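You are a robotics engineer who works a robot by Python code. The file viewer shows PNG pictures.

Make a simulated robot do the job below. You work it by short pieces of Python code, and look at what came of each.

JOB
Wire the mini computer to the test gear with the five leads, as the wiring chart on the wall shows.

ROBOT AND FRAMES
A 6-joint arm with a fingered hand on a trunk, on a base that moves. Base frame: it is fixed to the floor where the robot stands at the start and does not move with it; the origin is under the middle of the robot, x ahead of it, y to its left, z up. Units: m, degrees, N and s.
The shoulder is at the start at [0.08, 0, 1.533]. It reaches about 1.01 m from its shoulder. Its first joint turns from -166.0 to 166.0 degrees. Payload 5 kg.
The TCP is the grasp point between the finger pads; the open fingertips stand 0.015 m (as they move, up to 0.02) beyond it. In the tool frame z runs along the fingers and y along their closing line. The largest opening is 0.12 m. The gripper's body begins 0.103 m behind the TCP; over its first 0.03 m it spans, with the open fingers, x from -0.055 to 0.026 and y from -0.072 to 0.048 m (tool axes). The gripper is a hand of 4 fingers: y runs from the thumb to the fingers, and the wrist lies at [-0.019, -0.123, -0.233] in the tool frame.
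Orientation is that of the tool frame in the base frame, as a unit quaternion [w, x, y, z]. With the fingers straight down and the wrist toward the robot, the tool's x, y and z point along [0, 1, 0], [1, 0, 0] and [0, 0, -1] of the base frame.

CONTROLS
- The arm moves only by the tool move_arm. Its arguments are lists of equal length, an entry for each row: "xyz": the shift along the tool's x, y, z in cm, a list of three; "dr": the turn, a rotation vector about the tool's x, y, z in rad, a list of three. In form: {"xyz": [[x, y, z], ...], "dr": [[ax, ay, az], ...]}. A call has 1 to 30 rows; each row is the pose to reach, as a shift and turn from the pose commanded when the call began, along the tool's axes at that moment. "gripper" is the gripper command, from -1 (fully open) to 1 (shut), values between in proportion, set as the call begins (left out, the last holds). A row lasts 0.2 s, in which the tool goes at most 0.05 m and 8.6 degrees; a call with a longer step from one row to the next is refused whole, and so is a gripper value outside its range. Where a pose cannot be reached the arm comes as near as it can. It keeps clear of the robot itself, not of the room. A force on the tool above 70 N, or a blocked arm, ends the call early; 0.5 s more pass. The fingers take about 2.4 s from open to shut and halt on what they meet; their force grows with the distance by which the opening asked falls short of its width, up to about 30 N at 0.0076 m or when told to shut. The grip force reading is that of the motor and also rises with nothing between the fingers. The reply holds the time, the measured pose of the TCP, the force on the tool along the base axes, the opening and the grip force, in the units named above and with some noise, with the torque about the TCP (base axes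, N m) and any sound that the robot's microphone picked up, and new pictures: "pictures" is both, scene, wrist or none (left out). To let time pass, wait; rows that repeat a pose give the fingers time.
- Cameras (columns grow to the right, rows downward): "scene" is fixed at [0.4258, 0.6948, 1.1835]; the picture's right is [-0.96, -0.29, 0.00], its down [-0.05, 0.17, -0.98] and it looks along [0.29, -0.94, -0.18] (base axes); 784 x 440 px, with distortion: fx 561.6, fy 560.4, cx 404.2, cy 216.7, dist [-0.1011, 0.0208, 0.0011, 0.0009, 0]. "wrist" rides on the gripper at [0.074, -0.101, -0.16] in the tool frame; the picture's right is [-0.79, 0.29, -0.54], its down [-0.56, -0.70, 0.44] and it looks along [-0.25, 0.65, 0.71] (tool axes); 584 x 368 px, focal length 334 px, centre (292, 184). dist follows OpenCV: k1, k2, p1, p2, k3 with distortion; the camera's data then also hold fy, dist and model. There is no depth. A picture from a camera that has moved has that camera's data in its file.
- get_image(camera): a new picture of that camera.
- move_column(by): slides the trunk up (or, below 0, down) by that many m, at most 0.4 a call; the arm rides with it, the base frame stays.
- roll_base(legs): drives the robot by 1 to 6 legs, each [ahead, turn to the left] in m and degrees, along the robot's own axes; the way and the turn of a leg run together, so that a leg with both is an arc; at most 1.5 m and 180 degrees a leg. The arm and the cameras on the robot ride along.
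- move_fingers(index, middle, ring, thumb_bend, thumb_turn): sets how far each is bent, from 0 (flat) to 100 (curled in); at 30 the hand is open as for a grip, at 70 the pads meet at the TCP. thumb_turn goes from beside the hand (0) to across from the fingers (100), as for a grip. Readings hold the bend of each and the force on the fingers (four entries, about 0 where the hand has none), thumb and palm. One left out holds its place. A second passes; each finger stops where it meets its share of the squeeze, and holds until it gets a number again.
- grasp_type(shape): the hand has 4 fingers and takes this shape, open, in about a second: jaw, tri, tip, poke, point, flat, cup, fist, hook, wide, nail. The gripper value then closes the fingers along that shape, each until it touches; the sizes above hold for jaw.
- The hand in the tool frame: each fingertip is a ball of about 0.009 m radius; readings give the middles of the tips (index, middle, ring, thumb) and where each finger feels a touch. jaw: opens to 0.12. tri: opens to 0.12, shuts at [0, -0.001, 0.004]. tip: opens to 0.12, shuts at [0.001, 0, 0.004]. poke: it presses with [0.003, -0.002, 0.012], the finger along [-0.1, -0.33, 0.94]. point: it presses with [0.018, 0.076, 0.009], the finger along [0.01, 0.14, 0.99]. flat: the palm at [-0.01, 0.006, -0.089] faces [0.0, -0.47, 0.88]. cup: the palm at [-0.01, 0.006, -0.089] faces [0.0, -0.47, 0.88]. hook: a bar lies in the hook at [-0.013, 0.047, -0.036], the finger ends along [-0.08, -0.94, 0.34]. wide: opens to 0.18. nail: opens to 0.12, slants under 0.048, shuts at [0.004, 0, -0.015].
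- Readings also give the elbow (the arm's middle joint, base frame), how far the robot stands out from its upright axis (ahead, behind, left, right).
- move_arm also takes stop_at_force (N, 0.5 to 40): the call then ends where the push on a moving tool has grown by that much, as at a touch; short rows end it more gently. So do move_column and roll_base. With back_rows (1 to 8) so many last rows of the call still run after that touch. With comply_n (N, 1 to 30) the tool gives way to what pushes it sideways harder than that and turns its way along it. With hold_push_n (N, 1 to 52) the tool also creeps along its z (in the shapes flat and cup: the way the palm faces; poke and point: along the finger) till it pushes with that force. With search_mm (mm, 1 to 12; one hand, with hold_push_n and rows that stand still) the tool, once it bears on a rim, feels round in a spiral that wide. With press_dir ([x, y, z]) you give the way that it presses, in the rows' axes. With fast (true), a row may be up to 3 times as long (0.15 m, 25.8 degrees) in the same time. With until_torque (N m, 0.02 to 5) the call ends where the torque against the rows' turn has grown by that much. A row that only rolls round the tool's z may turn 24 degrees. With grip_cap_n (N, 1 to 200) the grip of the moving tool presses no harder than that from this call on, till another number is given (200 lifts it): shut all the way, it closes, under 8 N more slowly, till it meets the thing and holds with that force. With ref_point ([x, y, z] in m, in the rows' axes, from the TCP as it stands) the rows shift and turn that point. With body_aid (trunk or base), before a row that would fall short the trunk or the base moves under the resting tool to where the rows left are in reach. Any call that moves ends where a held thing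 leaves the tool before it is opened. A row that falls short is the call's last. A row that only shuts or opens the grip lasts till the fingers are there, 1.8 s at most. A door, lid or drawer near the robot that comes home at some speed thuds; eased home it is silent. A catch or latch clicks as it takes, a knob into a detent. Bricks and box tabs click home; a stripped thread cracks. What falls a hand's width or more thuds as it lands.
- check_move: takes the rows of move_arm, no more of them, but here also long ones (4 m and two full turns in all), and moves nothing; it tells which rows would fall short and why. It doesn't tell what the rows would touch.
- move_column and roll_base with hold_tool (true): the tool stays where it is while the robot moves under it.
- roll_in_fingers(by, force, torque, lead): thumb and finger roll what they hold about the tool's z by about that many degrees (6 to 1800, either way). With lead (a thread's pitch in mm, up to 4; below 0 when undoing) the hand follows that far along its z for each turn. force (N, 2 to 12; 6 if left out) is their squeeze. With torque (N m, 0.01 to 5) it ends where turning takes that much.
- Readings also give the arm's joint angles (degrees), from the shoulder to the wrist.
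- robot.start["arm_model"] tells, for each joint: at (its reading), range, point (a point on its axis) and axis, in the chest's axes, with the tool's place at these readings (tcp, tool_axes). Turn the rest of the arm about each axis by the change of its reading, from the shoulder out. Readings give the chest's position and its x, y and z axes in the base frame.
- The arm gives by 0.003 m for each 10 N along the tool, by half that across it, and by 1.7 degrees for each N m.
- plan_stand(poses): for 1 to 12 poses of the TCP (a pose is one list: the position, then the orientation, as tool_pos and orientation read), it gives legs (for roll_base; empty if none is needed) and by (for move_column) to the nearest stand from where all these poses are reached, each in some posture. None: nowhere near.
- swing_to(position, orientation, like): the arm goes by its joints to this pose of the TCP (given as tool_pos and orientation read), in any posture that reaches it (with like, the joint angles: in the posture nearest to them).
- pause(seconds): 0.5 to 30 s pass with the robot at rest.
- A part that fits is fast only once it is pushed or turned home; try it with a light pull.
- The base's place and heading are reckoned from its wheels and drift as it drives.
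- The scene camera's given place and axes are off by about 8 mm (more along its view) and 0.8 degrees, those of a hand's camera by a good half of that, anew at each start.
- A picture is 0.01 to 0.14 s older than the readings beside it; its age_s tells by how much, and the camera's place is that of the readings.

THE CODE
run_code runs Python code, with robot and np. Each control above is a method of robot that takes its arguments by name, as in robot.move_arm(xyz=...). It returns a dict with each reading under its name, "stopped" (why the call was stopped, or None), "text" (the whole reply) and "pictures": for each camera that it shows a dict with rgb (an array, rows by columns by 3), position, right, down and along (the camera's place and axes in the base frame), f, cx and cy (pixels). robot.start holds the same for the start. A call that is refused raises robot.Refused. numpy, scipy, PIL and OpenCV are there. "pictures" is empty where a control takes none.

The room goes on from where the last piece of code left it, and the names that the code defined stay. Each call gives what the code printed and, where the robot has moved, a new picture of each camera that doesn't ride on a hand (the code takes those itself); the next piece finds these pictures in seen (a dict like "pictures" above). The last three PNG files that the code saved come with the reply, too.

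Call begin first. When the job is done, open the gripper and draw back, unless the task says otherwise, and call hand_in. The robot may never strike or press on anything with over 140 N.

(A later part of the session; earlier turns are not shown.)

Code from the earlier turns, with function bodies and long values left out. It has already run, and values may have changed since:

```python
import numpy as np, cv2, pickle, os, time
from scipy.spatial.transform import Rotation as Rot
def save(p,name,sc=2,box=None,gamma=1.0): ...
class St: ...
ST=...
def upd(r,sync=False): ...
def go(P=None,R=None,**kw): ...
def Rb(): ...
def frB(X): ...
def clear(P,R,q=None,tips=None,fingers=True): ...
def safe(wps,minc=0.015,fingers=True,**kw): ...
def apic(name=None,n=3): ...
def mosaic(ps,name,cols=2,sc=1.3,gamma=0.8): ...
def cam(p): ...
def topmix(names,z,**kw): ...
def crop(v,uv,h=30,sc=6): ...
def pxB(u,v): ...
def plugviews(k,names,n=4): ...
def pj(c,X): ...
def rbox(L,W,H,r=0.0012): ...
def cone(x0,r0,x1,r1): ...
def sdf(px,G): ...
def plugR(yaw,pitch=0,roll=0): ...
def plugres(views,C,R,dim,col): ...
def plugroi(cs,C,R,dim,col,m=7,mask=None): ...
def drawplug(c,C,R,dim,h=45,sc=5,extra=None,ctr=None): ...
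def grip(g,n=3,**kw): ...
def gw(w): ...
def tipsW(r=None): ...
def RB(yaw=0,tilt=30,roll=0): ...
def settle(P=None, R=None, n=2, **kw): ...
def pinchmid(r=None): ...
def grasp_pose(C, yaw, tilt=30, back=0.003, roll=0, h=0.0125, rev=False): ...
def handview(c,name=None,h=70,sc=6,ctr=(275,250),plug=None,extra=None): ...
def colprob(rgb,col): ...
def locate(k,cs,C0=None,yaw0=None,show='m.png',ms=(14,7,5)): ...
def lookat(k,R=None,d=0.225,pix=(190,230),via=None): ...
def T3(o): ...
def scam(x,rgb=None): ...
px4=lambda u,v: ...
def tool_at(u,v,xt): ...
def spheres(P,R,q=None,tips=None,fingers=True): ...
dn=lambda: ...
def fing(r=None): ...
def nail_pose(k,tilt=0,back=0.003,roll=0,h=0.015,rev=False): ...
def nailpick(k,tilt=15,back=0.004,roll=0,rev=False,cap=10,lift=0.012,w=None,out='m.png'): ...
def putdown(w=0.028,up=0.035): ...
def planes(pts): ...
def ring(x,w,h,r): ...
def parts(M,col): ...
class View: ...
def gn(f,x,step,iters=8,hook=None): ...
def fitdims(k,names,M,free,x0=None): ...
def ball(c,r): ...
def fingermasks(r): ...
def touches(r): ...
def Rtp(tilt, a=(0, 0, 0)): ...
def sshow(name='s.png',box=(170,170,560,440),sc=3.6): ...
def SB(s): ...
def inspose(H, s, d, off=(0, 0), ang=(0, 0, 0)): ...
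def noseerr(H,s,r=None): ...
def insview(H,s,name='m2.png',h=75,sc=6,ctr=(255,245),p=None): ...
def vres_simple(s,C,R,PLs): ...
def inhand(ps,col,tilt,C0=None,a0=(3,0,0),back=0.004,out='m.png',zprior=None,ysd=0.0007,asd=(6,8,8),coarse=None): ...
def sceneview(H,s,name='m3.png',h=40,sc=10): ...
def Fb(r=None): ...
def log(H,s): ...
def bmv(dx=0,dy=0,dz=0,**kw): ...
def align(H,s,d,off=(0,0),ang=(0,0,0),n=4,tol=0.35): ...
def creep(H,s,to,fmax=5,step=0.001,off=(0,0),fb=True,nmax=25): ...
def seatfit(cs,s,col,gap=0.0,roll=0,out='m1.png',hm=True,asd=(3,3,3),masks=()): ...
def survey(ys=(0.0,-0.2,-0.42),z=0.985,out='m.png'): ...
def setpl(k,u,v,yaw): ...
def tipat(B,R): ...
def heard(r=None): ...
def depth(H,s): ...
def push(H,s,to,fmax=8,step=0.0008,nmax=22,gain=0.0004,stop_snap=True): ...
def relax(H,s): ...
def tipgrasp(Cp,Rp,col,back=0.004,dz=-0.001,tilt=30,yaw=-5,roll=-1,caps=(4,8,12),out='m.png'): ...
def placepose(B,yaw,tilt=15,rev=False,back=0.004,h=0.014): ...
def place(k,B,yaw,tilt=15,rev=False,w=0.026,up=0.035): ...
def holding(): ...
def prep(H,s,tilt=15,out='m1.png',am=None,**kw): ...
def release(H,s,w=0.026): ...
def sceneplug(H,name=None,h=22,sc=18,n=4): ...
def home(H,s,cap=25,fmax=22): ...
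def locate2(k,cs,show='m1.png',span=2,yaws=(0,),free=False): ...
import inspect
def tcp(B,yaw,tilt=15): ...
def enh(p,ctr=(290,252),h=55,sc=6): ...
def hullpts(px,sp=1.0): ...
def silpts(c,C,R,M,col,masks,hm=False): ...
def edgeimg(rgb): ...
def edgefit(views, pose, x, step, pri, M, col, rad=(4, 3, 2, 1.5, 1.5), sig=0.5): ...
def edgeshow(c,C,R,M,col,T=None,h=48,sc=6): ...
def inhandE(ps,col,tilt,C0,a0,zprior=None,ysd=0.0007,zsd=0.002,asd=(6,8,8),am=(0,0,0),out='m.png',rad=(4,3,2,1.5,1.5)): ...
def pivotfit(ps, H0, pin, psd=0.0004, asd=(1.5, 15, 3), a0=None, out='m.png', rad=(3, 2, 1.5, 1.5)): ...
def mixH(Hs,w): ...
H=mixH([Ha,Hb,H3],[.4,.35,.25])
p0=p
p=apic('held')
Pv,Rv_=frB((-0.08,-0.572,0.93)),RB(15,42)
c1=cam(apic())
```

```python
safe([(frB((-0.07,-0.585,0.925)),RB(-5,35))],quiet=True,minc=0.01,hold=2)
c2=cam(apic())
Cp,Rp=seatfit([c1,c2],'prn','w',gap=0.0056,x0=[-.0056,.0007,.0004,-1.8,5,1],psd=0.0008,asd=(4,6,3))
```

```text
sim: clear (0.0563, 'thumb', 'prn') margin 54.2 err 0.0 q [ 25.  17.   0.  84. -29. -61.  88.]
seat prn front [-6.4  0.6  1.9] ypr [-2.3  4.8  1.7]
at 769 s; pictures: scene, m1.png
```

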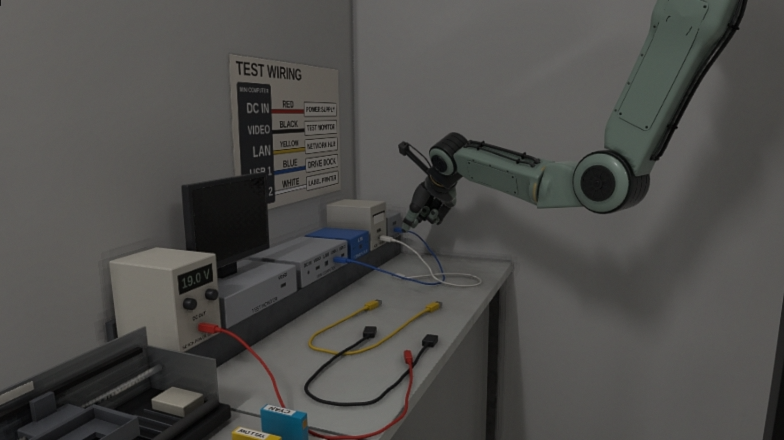

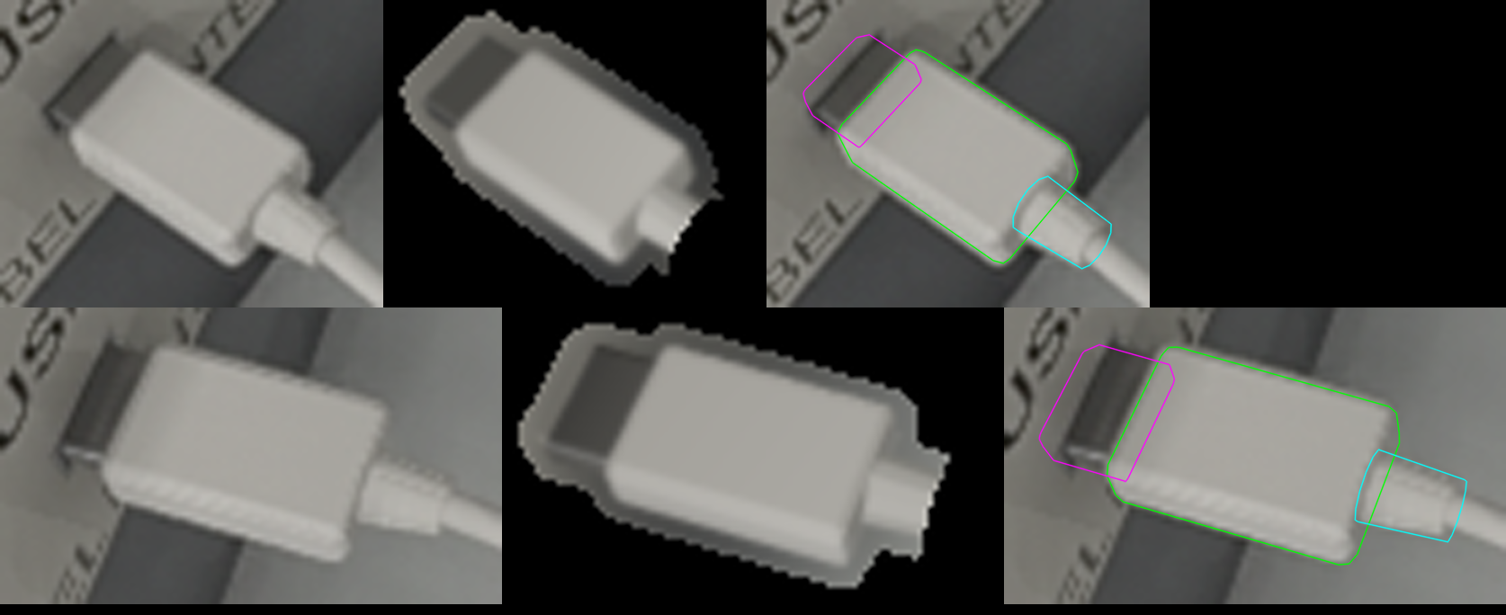

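```python
A=[seatfit([c],'prn','w',gap=0.0056,x0=[-.0056,.0003,0,-1.8,5,1],psd=0.0004,asd=(4,6,3),out=None) for c in (c1,c2)]
Cp=np.mean([a[0] for a in A],0);Rp=Rot.from_matrix([a[1] for a in A]).mean().as_matrix()
H=tipgrasp(Cp,Rp,'w',back=0.007)
print(H['a'],H['C'],H['nose'])
```

```text
seat prn front [-5.6  0.7  0.4] ypr [-1.7  5.3  1.3]
seat prn front [-5.8  0.1  0.6] ypr [-2.4  4.3  1.2]
sim: clear (0.0159, 'thumb', 'prn') margin 51.3 err 0.0 q [ 20.  21.   0.  75. -34. -61.  98.]
settle [ 0.4153 -0.3894  0.1888]
tips in plug [[-7.6, -23.7, -0.6], [-5.7, 21.7, -1.8]] [0.0, 0.0, 0.1, 0.0, 0.0, 0.1]
  tips [0.0018, 0.0151, 0.005] [0.0003, -0.0161, 0.0037] ff [4.9, 0.0, 0.0, 0.0, 4.8, 0.1] w 0.0112 ['touch: [[0.0009, 0.0079, 0.0047], -, -, [0.001, -0.0089, 0.0036]]'] 
tips in plug [[-6.6, -16.7, -1.0], [-5.8, 14.6, -1.0]] [0.1 0.  0.1]
  tips [0.0021, 0.0142, 0.0054] [0.0003, -0.0161, 0.0037] ff [8.0, 0.1, 0.1, 0.0, 7.6, 0.1] w 0.0096 ['touch: [[0.0022, 0.008, 0.0048], -, -, [0.0016, -0.009, 0.0039]]'] 
tips in plug [[-6.4, -15.9, -1.3], [-6.1, 14.5, -1.2]] [-0.1 -0.2 -0.2]
  tips [0.0021, 0.0142, 0.0054] [0.0, -0.015, 0.0035] ff [12.4, 0.0, 0.0, 0.1, 12.4, 0.0] w 0.0097 ['touch: [[0.0016, 0.0081, 0.0049], -, -, [0.0011, -0.0074, 0.0042]]'] 
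tips in plug [[-6.0, -15.8, -1.2], [-6.2, 13.5, -1.0]] [-0.4 -0.1  0.2]
[ 5.0242 -0.2011  0.745 ] [ 0.0068 -0.002   0.0066] [ 0.0263 -0.004   0.0179]
at 778 s; pictures: scene, m.png
```

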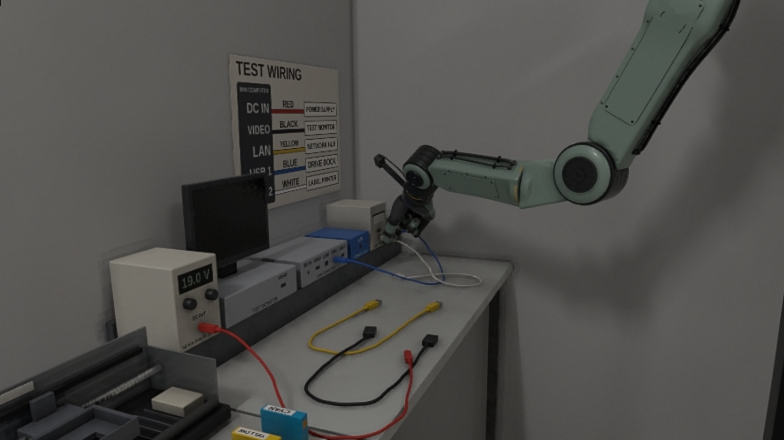

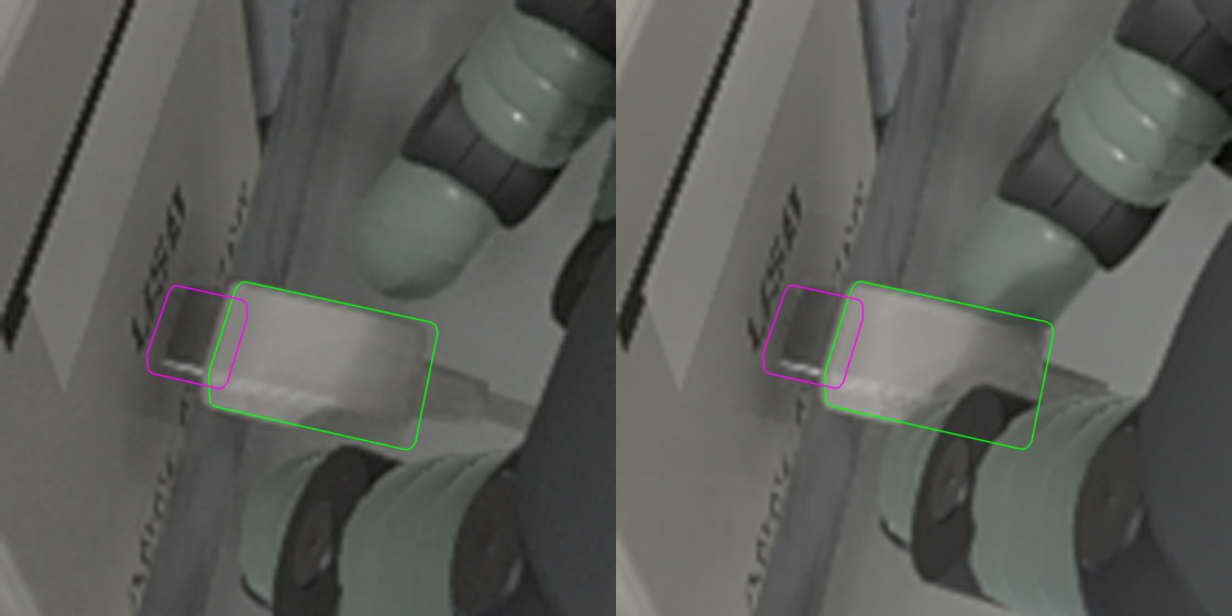

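```python
Hg=H
bmv(-0.008,0,-0.0005,step=0.002,hold=2);log(H,'prn')
grip(1,4,grip_cap_n=20);fing()
pa=apic('held')
bmv(-0.012,step=0.006)
P,R=inspose(H,'hub',-0.006,off=(-0.0,-0.012))
safe([(P+Rb()@[-0.012,0,0],R),(P,R)],step=0.012,hold=2,minc=0.004,quiet=True,stop_at_force=5)
pb=apic('held');fing()
Ha=inhandE([pa,pb],'w',30,H['C'],H['a'],zprior=-0.001,zsd=0.001,am=H['a'],asd=(2,4,2))
Hb=inhand([pa,pb],'w',30,Ha['C'],Ha['a'],zprior=-0.001,am=H['a'],asd=(2,4,2),out='m1.png')
```

```text
nose [-5.3  0.1  0.9] ang [-2.1  4.8  1.3] F [-0.3 -0.  -0.1] ff 12.4 12.4 tips [  2.1  14.2   5.4  -0.2 -14.7   3.9]  
  tips [0.007, 0.012, 0.0055] [0.0043, -0.0158, 0.0037] ff [19.7, 0.1, 0.0, 0.0, 19.7, 0.1] w 0.0078 ['touch: [[0.0066, 0.0069, 0.0052], -, -, [0.0035, -0.0086, 0.0028]]'] 
sim: clear (0.0186, 'thumb', 'pc') margin 45.3 err 0.0 q [  9.  18.   0.  78. -39. -69. 103.]
  tips [0.0072, 0.0123, 0.0051] [0.0058, -0.0166, 0.0038] ff [19.9, 0.0, 0.0, 0.0, 20.0, 0.0] w 0.0081 ['touch: [[0.0069, 0.0071, 0.006], -, -, [0.0058, -0.0095, 0.0044]]'] 
edge C [ 5.2 -2.8  3.6] ypr [3.2 4.8 0.5] sd [0.3 0.4 0.7 1.3 2.4 2. ] nose [25.6 -4.  13.2] pinch in plug [ 1.5 -0.9 -0.2] res 0.249
inhand C [ 4.  -1.7  7.2] ypr [0.9 4.  2.9] sd [0.2 0.3 0.4 0.6 1.1 1.2] nose [24.3 -2.  17.1] pinch in plug [1.1 0.4 3.5] res 6.27
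at 787 s; pictures: scene, m.png, m1.png
```

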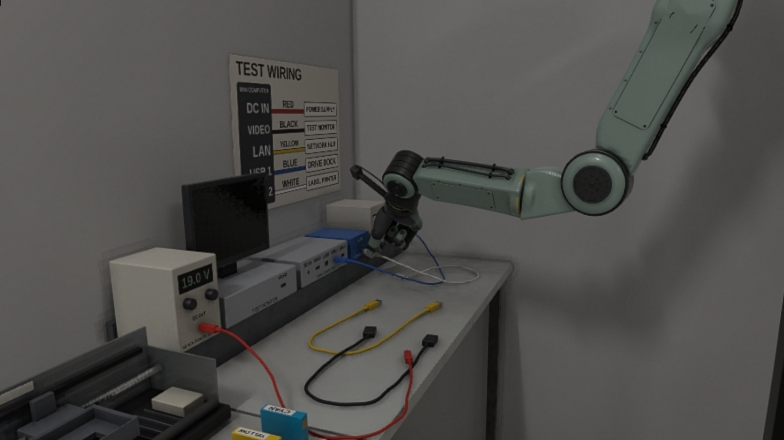

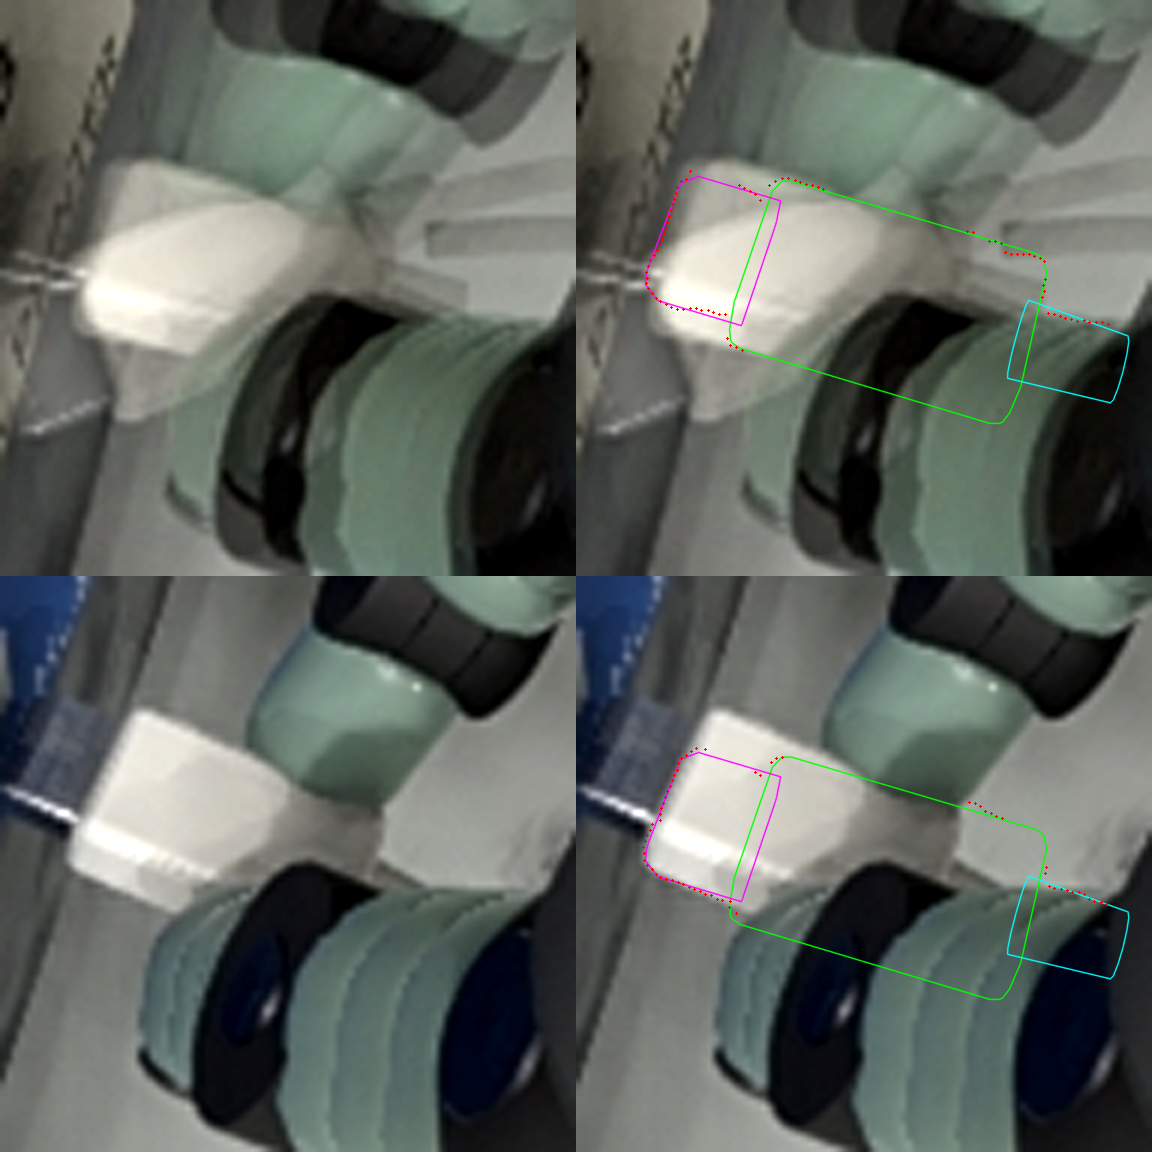

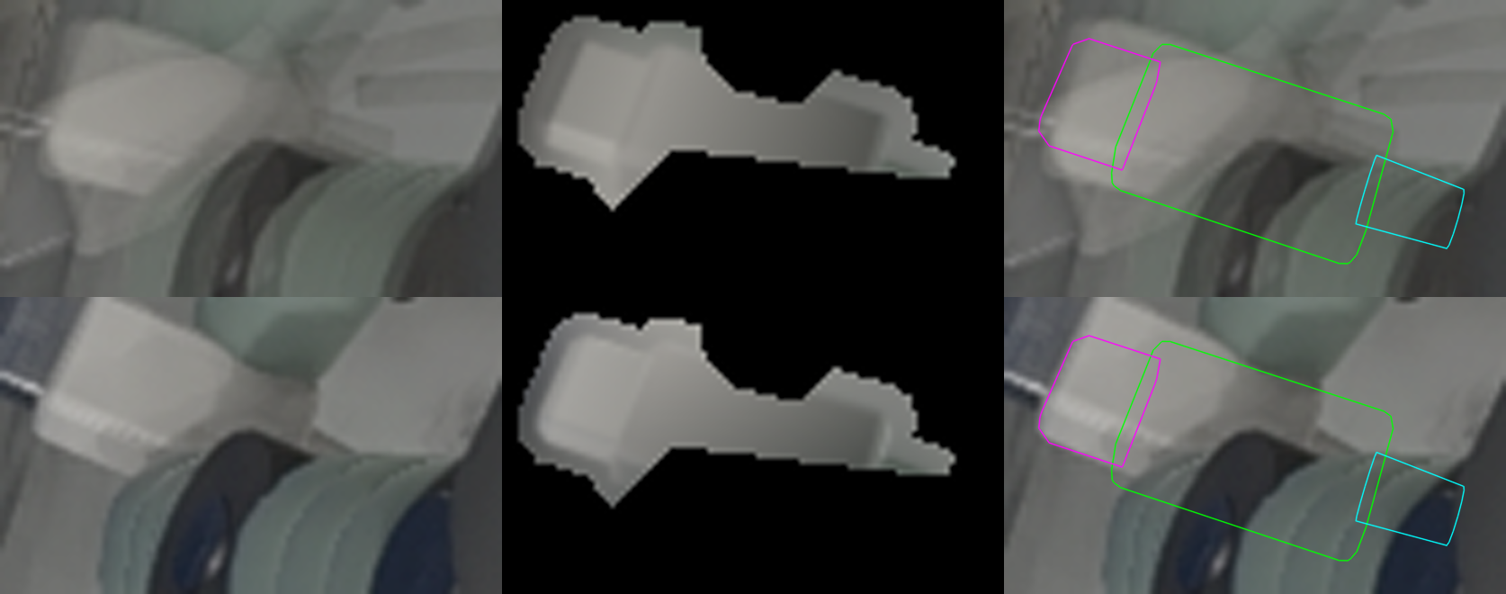

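```python
grip(1,6,grip_cap_n=13);fing()
go(hold=4,quiet=True);fing()
pc=apic('held')
mosaic([enh(pb,(275,240),60,5),enh(pc,(275,240),60,5)],'m2.png',2,1,1)
t=np.array(ST.last['fingertips']);mid=(t[0]+t[3])/2
C0=mid+Rtp(30)@[0.007,0,0.001]
Ha=inhandE([pc],'w',30,C0,(0,3,0),zprior=-0.001,zsd=0.001,am=(2,2,0),asd=(4,6,3),rad=(6,5,4,3,2,1.5,1.5))
```

```text
tips [0.0021, 0.0141, 0.005] [0.0053, -0.0149, 0.0041] ff [12.9, 0.1, 0.0, 0.0, 13.0, 0.0] w 0.0093 ['touch: [[0.0047, 0.0079, 0.0052], -, -, [0.0037, -0.008, 0.0041]]'] 
  tips [0.0021, 0.0141, 0.005] [0.0025, -0.0167, 0.0049] ff [12.8, 0.0, 0.1, 0.1, 12.7, 0.0] w 0.0089 ['touch: [[0.0028, 0.0084, 0.0047], -, -, [0.002, -0.0087, 0.0044]]'] 
edge C [ 9.3 -1.2  7.4] ypr [-3.   8.1  0.7] sd [0.2 0.4 0.6 1.6 2.9 2.8] nose [30.3  0.  15.9] pinch in plug [-7.4 -0.4 -0.3] res 0.263
at 789 s; pictures: scene, m2.png, m.png
```

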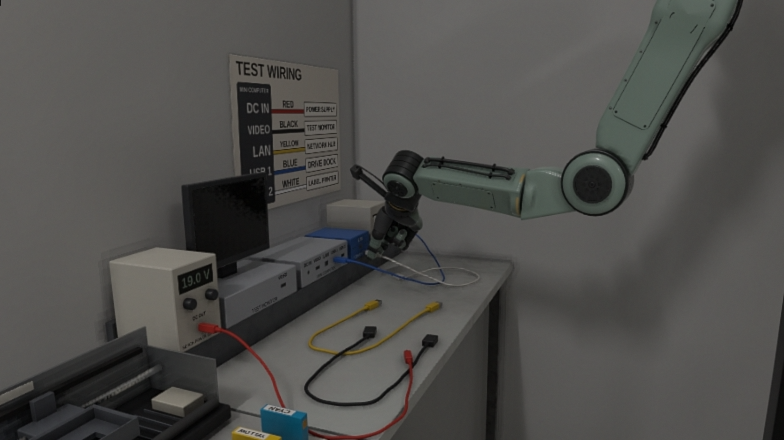

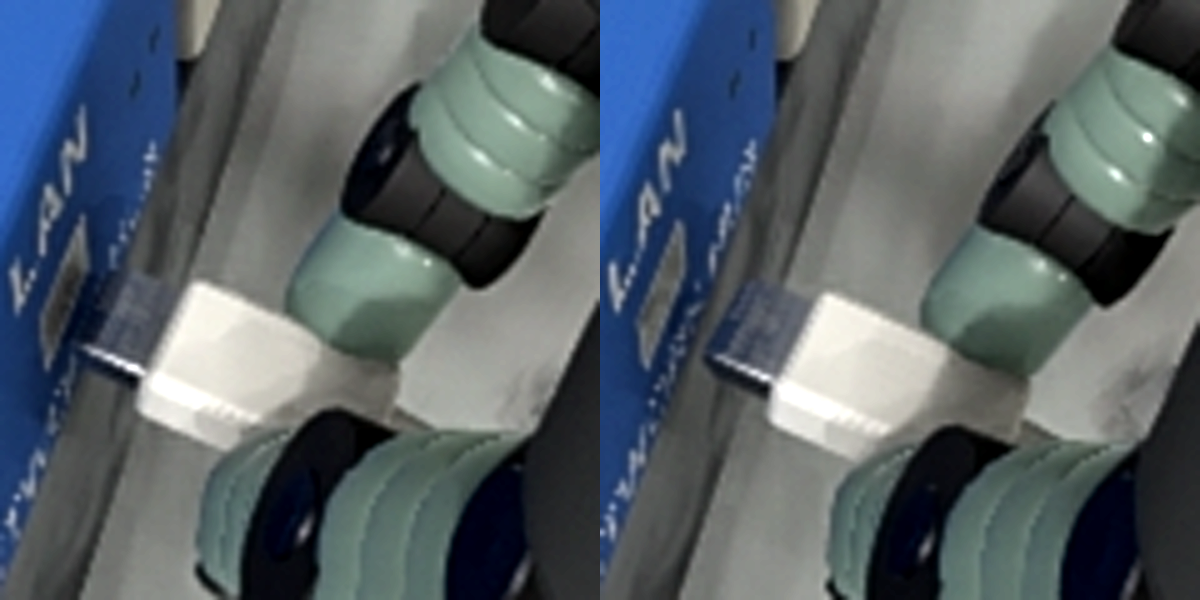

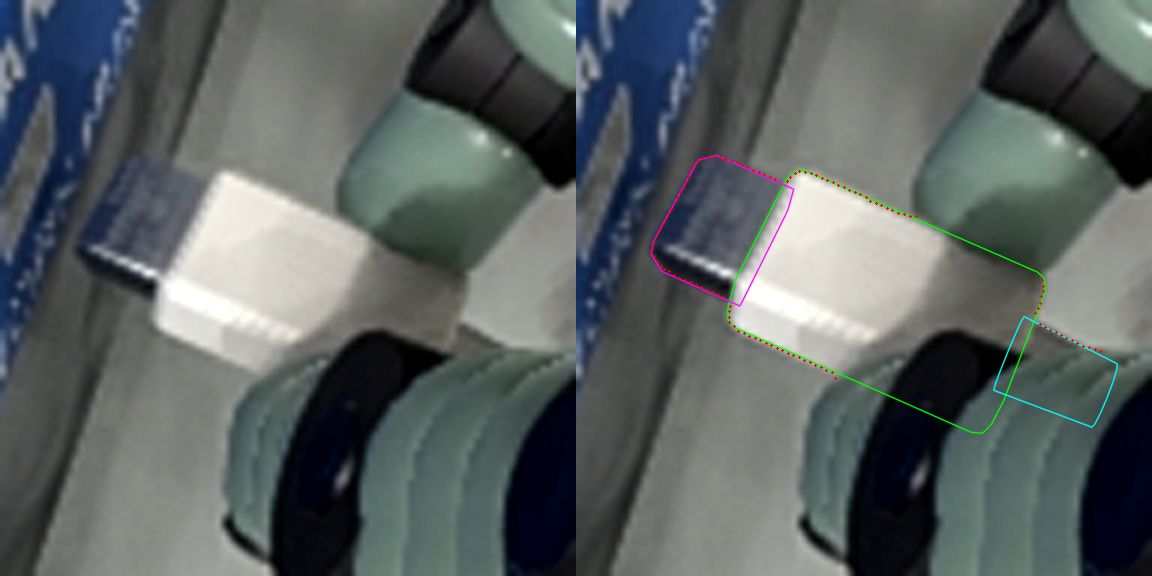

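```python
pd=apic('held')
Hb=inhand([pc,pd],'w',30,Ha['C'],Ha['a'],zprior=-0.001,am=(0,4,0),asd=(8,8,4),out='m1.png')
Hc=inhandE([pc,pd],'w',30,Ha['C'],Ha['a'],zprior=-0.001,zsd=0.001,am=(0,4,0),asd=(8,8,4),out=None,rad=(2,1.5,1.5))
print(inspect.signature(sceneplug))
sceneplug(Hb,'m2.png')
```

```text
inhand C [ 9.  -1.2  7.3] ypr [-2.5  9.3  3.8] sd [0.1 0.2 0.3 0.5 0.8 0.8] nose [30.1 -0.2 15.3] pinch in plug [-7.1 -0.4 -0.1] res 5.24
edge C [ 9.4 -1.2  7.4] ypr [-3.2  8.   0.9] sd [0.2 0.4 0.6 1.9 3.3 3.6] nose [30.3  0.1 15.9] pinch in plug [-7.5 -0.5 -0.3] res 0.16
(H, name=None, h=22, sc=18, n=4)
at 789 s; pictures: m1.png, m2.png
```

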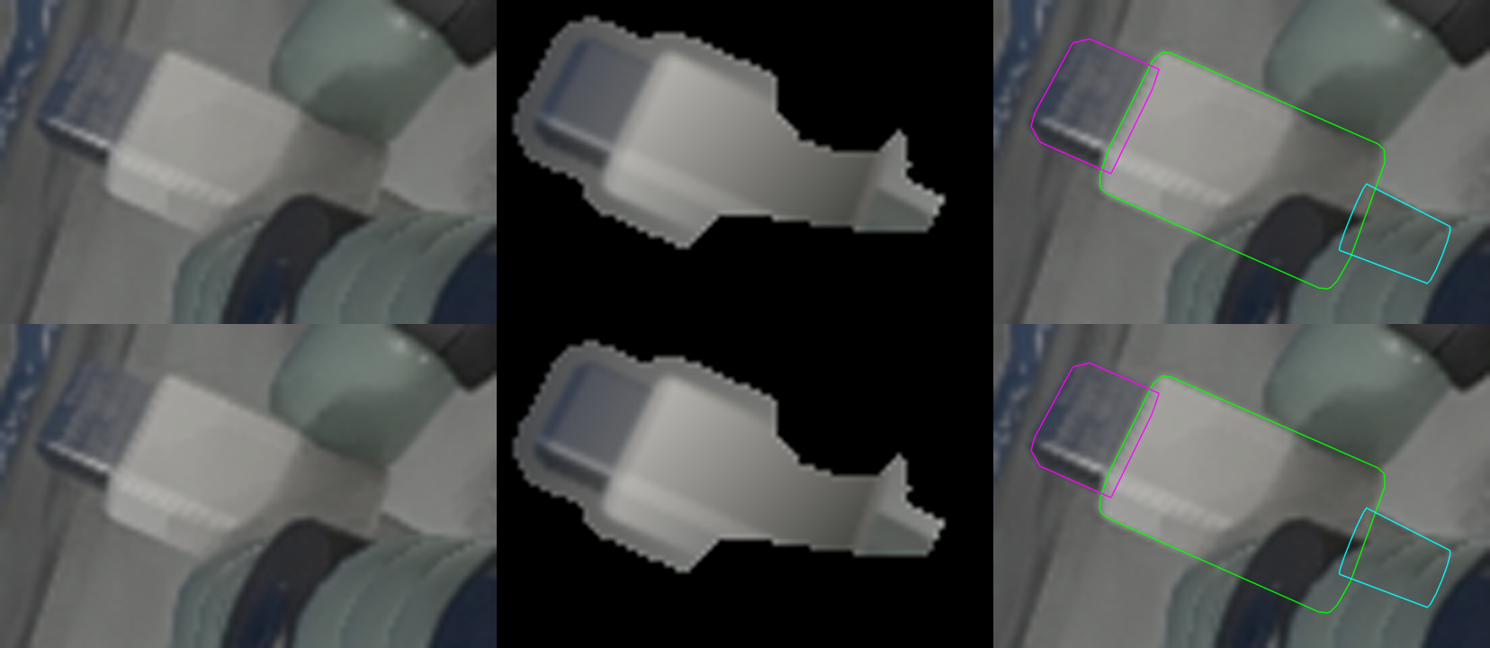

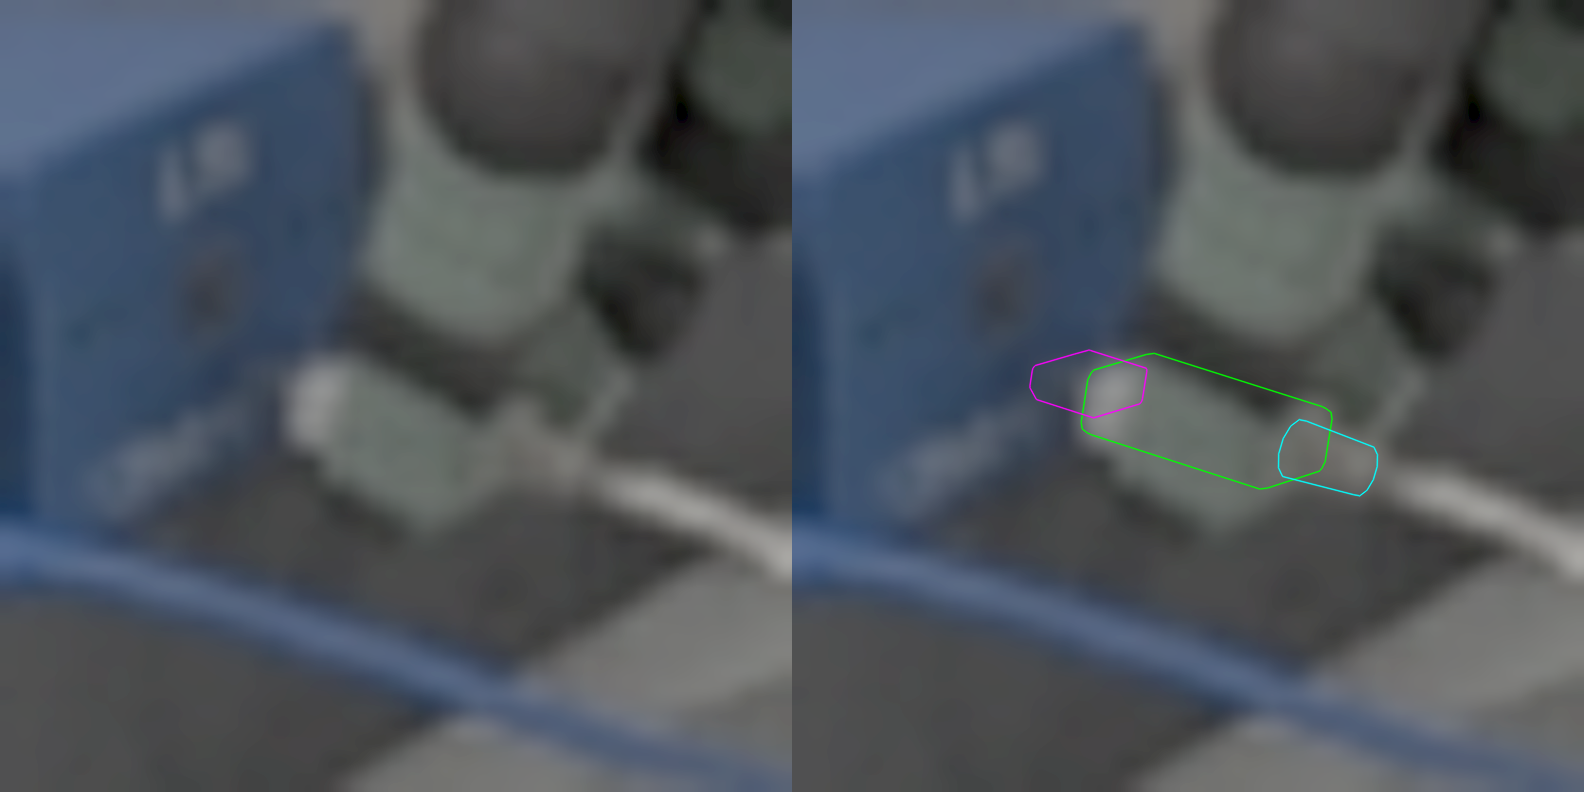

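```python
H=mixH([Hb,Hc],[.5,.5]);print(H['a'],H['nose'])
P,R=inspose(H,'u2',-0.010);print('end clear',clear(*inspose(H,'u2',0.0088)))
safe([(P+Rb()@[-0.004,-0.02,0.003],R),(P,R)],step=0.012,hold=2,minc=0.004,quiet=True,stop_at_force=5);fing()
pc=apic('held')
Hc=inhandE([pc],'w',30,H['C'],H['a'],zprior=-0.0005,zsd=0.001,am=H['a'],asd=(3,3,3),out='m.png',rad=(3,2,1.5,1.5))
_=insview(Hc,'u2',p=pc)
```

```text
[-2.8356  8.6564  2.3523] [ 0.0302 -0.0001  0.0156]
end clear (0.0119, 'thumb', 'pc')
sim: clear (0.0283, 'thumb', 'pc') margin 35.1 err 0.0 q [  1.  19.   0.  81. -39. -80.  95.]
  tips [0.0021, 0.0141, 0.005] [0.0007, -0.016, 0.0032] ff [13.0, 0.0, 0.0, 0.0, 13.0, 0.0] w 0.0094 ['touch: [[0.002, 0.0079, 0.0046], -, -, [0.0008, -0.0078, 0.004]]'] 
edge C [ 8.3 -1.7  7.3] ypr [1.3 6.2 2.1] sd [0.3 0.4 0.7 1.4 2.3 2.9] nose [29.  -2.2 16.4] pinch in plug [-7.6 -0.8  0.2] res 0.358
at 794 s; pictures: scene, m.png, m2.png
```

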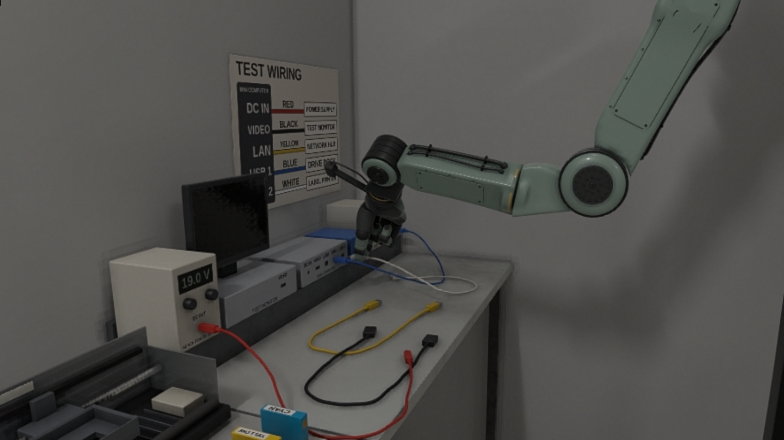

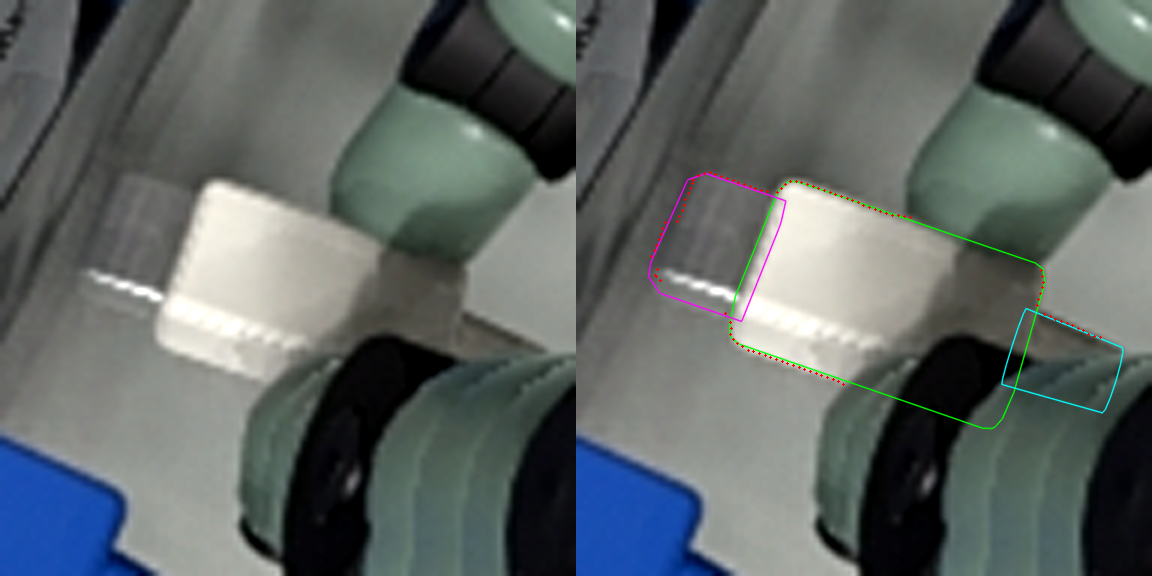

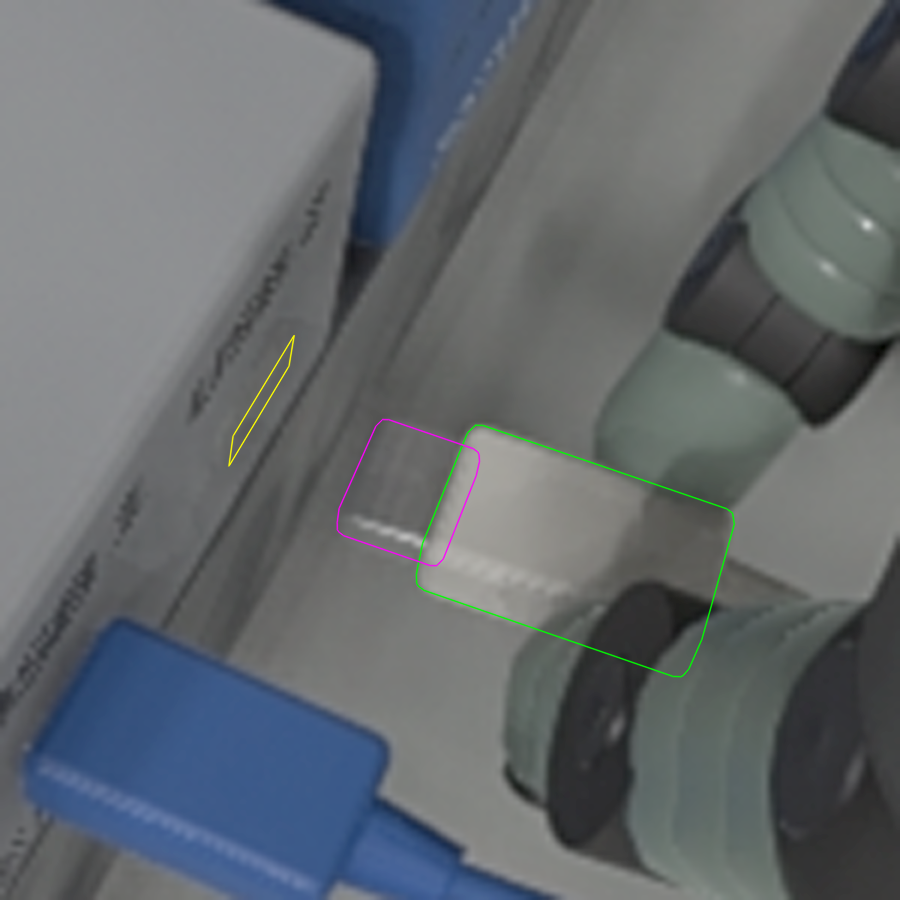

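```python
def refit(H,pitch=None,psd=1.5,zp=-0.0003,out='m.png',n=1):
    ps=[apic('held') for _ in range(n)];am=H['a'].copy()
    if pitch is not None: am[1]=pitch
    Hc=inhandE(ps,H['col'],H['tilt'],H['C'],H['a'],zprior=zp,zsd=0.0008,am=am,asd=(5,psd,2),out=out,rad=(3,2,1.5,1.5))
    return Hc
H=refit(Hc,8.5,out=None)
OFF=(-0.0003,-0.0003)
align(H,'u2',-0.003,off=OFF)
H=refit(H,8.5);log(H,'u2')
_=insview(H,'u2')
```

```text
edge C [ 8.4 -1.8  7. ] ypr [2.9 8.6 1.6] sd [0.3 0.3 0.6 0.9 1.4 1.9] nose [29.4 -3.  15.3] pinch in plug [-7.6 -0.7  0.2] res 0.321
nose [-2.   0.1 -0.8] ang [ 0.2 -0.2  0.2] F [ 0.4 -0.1 -0.4] ff 13.0 13.0 tips [  2.1  14.1   5.    0.7 -16.    3.2]  
edge C [ 8.4 -1.8  6.9] ypr [3.  8.8 1.6] sd [0.2 0.4 0.6 0.9 1.4 1.9] nose [29.4 -3.  15.1] pinch in plug [-7.6 -0.7  0.2] res 0.208
nose [-2.1  0.1 -0.6] ang [ 0.2 -0.   0.2] F [ 0.4 -0.1 -0.4] ff 13.0 13.0 tips [  2.1  14.1   5.    0.7 -16.    3.2]
at 797 s; pictures: scene, m.png, m2.png
```

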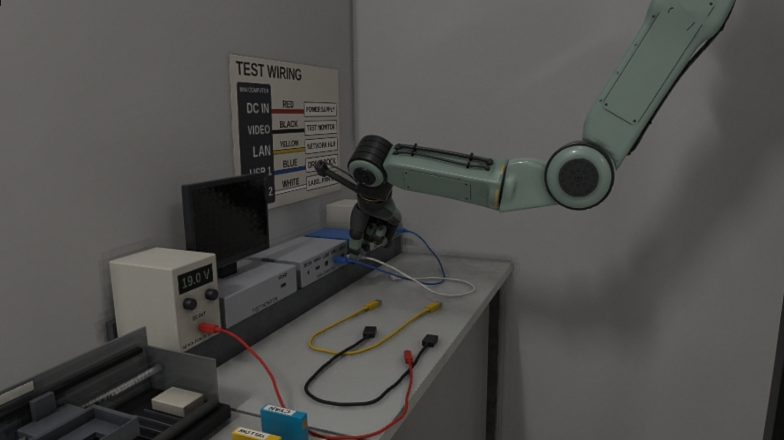

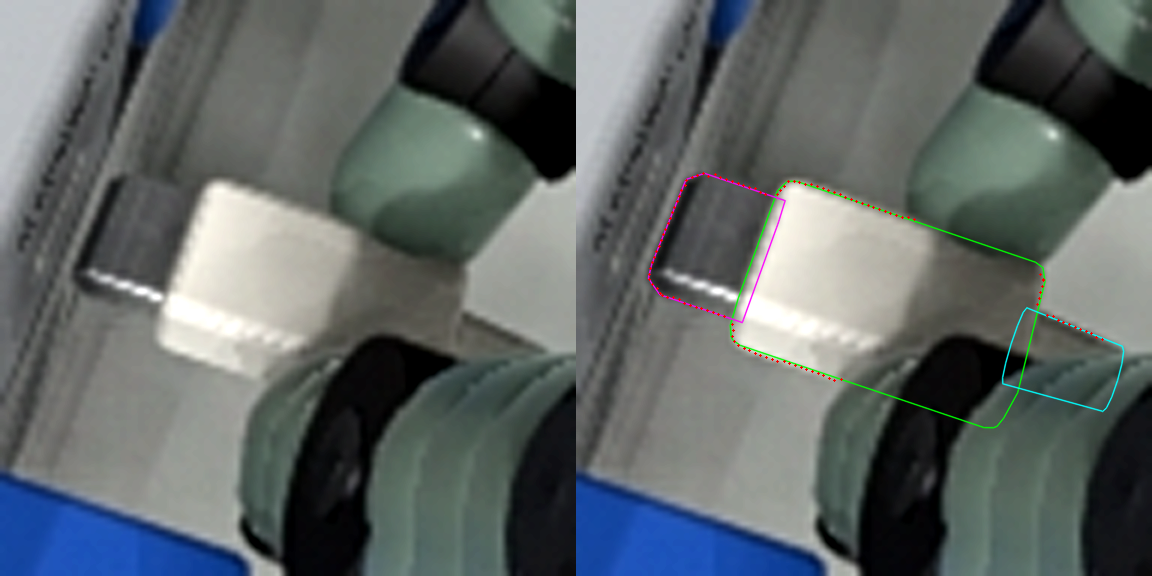

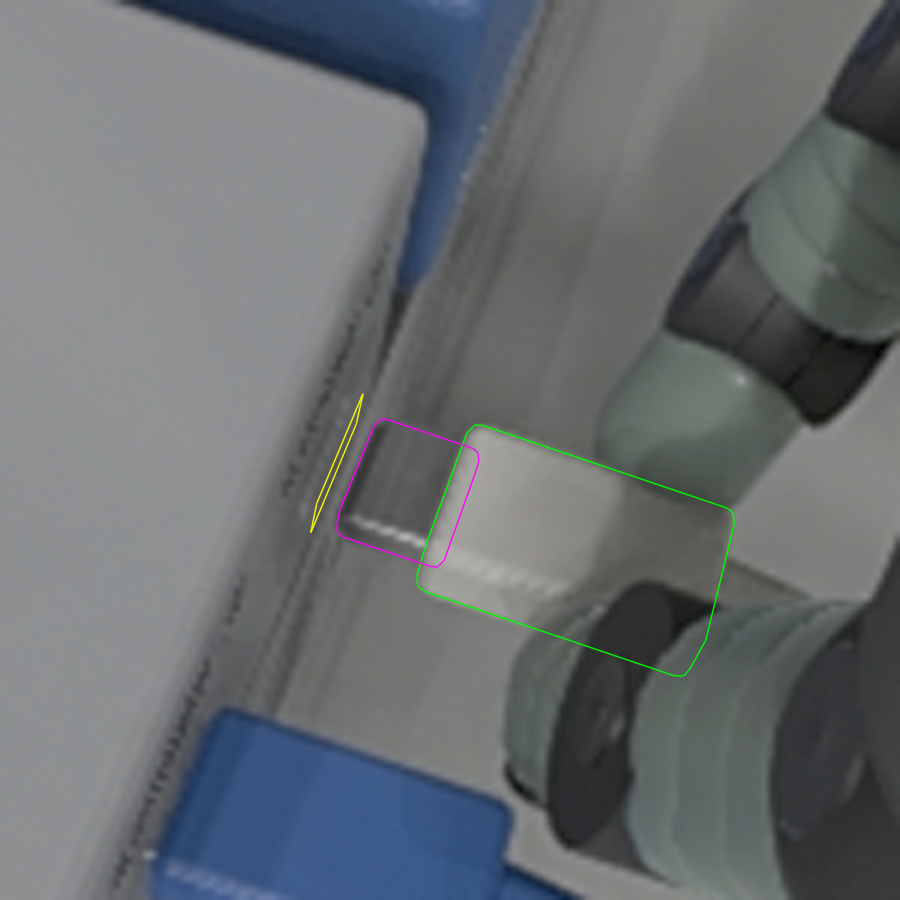

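```python
OFF=(-0.0001,-0.0001)
creep(H,'u2',0.0025,fmax=1.8,off=OFF)
_=insview(H,'u2')
```

```text
nose [-0.4  0.3  0.9] ang [0.3 0.  0.1] F [ 0.1 -0.1 -0.1] ff 12.9 13.0 tips [  2.1  14.1   5.    0.7 -16.    3.2]  
nose [ 0.1 -0.8 -0.2] ang [0.3 0.  0.1] F [ 0.2 -0.1 -0.1] ff 13.0 12.9 tips [  2.1  14.1   5.    0.7 -16.    3.2]  
nose [ 0.5 -0.8 -0.7] ang [ 0.3 -0.   0.2] F [0.2 0.1 0. ] ff 12.9 13.0 tips [  2.1  14.1   5.    0.7 -16.    3.2]  
nose [ 2.   0.1 -0.2] ang [0.3 0.  0.1] F [-0.6 -0.4 -0.2] ff 13.1 13.0 tips [  2.1  14.1   5.    1.9 -15.7   2.7]  
nose [ 2.4  0.1 -0.5] ang [0.2 0.  0.1] F [-2.  -0.2  0.2] ff 13.5 12.9 tips [  2.1  14.1   5.   -0.6 -14.7   2.3]
at 802 s; pictures: scene, m2.png
```

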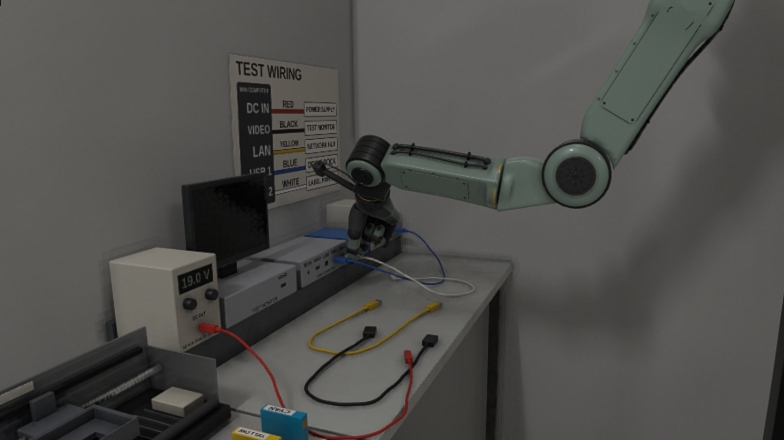

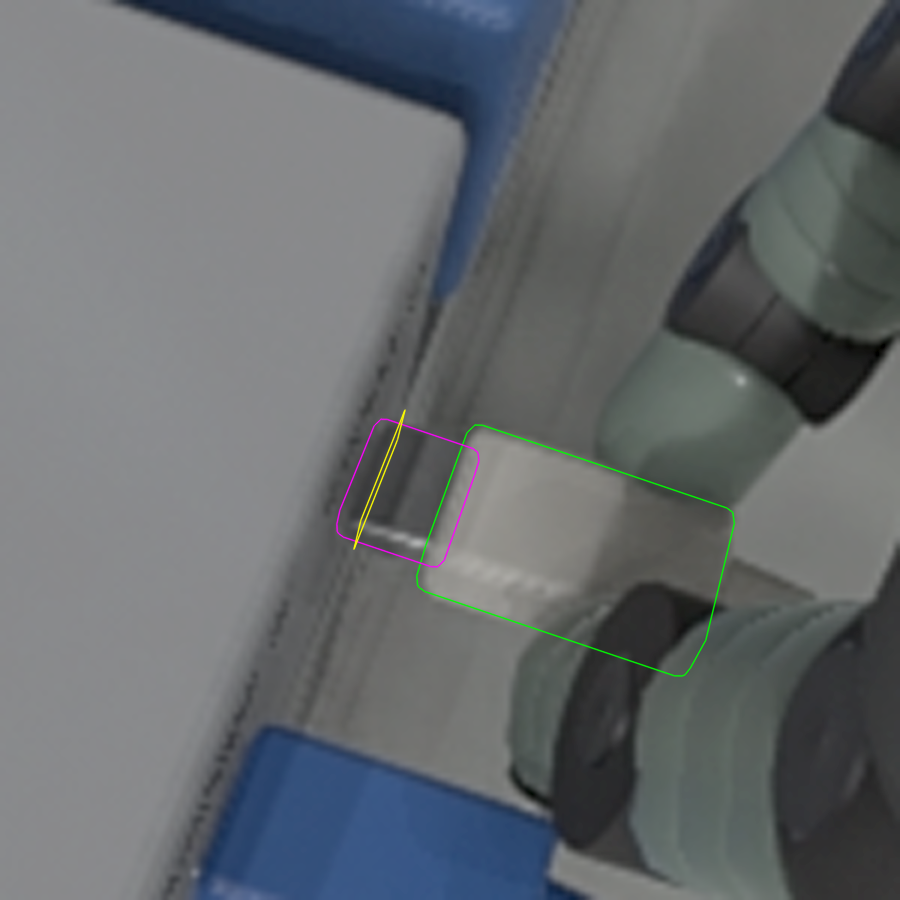

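```python
push(H,'u2',0.009,fmax=7,step=0.0009)
_=insview(H,'u2')
```

```text
d 2.0 nose [ 2.4  0.1 -0.5] ang [0.2 0.  0.1] F [-2.2 -0.5  0.1] ff 13.3 13.0 tips [  2.1  14.1   5.   -0.6 -14.7   2.3]  
d 2.4 nose [ 2.9 -0.9 -0.2] ang [0.2 0.  0.1] F [-3.2  0.1  0.3] ff 13.2 13.2 tips [  2.1  14.1   5.   -0.6 -14.7   2.3]  
d 1.9 nose [ 2.8 -1.  -0.6] ang [ 0.2 -0.1  0.1] F [-5.8  0.1  0.6] ff 13.7 14.0 tips [  3.3  13.1   5.6  -0.1 -15.6   2.2]  
d 1.9 nose [ 3.2 -1.  -1.6] ang [ 0.1 -0.2  0.1] F [-7.8  0.3  0.6] ff 13.8 13.9 tips [  3.3  13.1   5.6  -0.1 -15.6   2.2]
at 806 s; pictures: scene, m2.png
```

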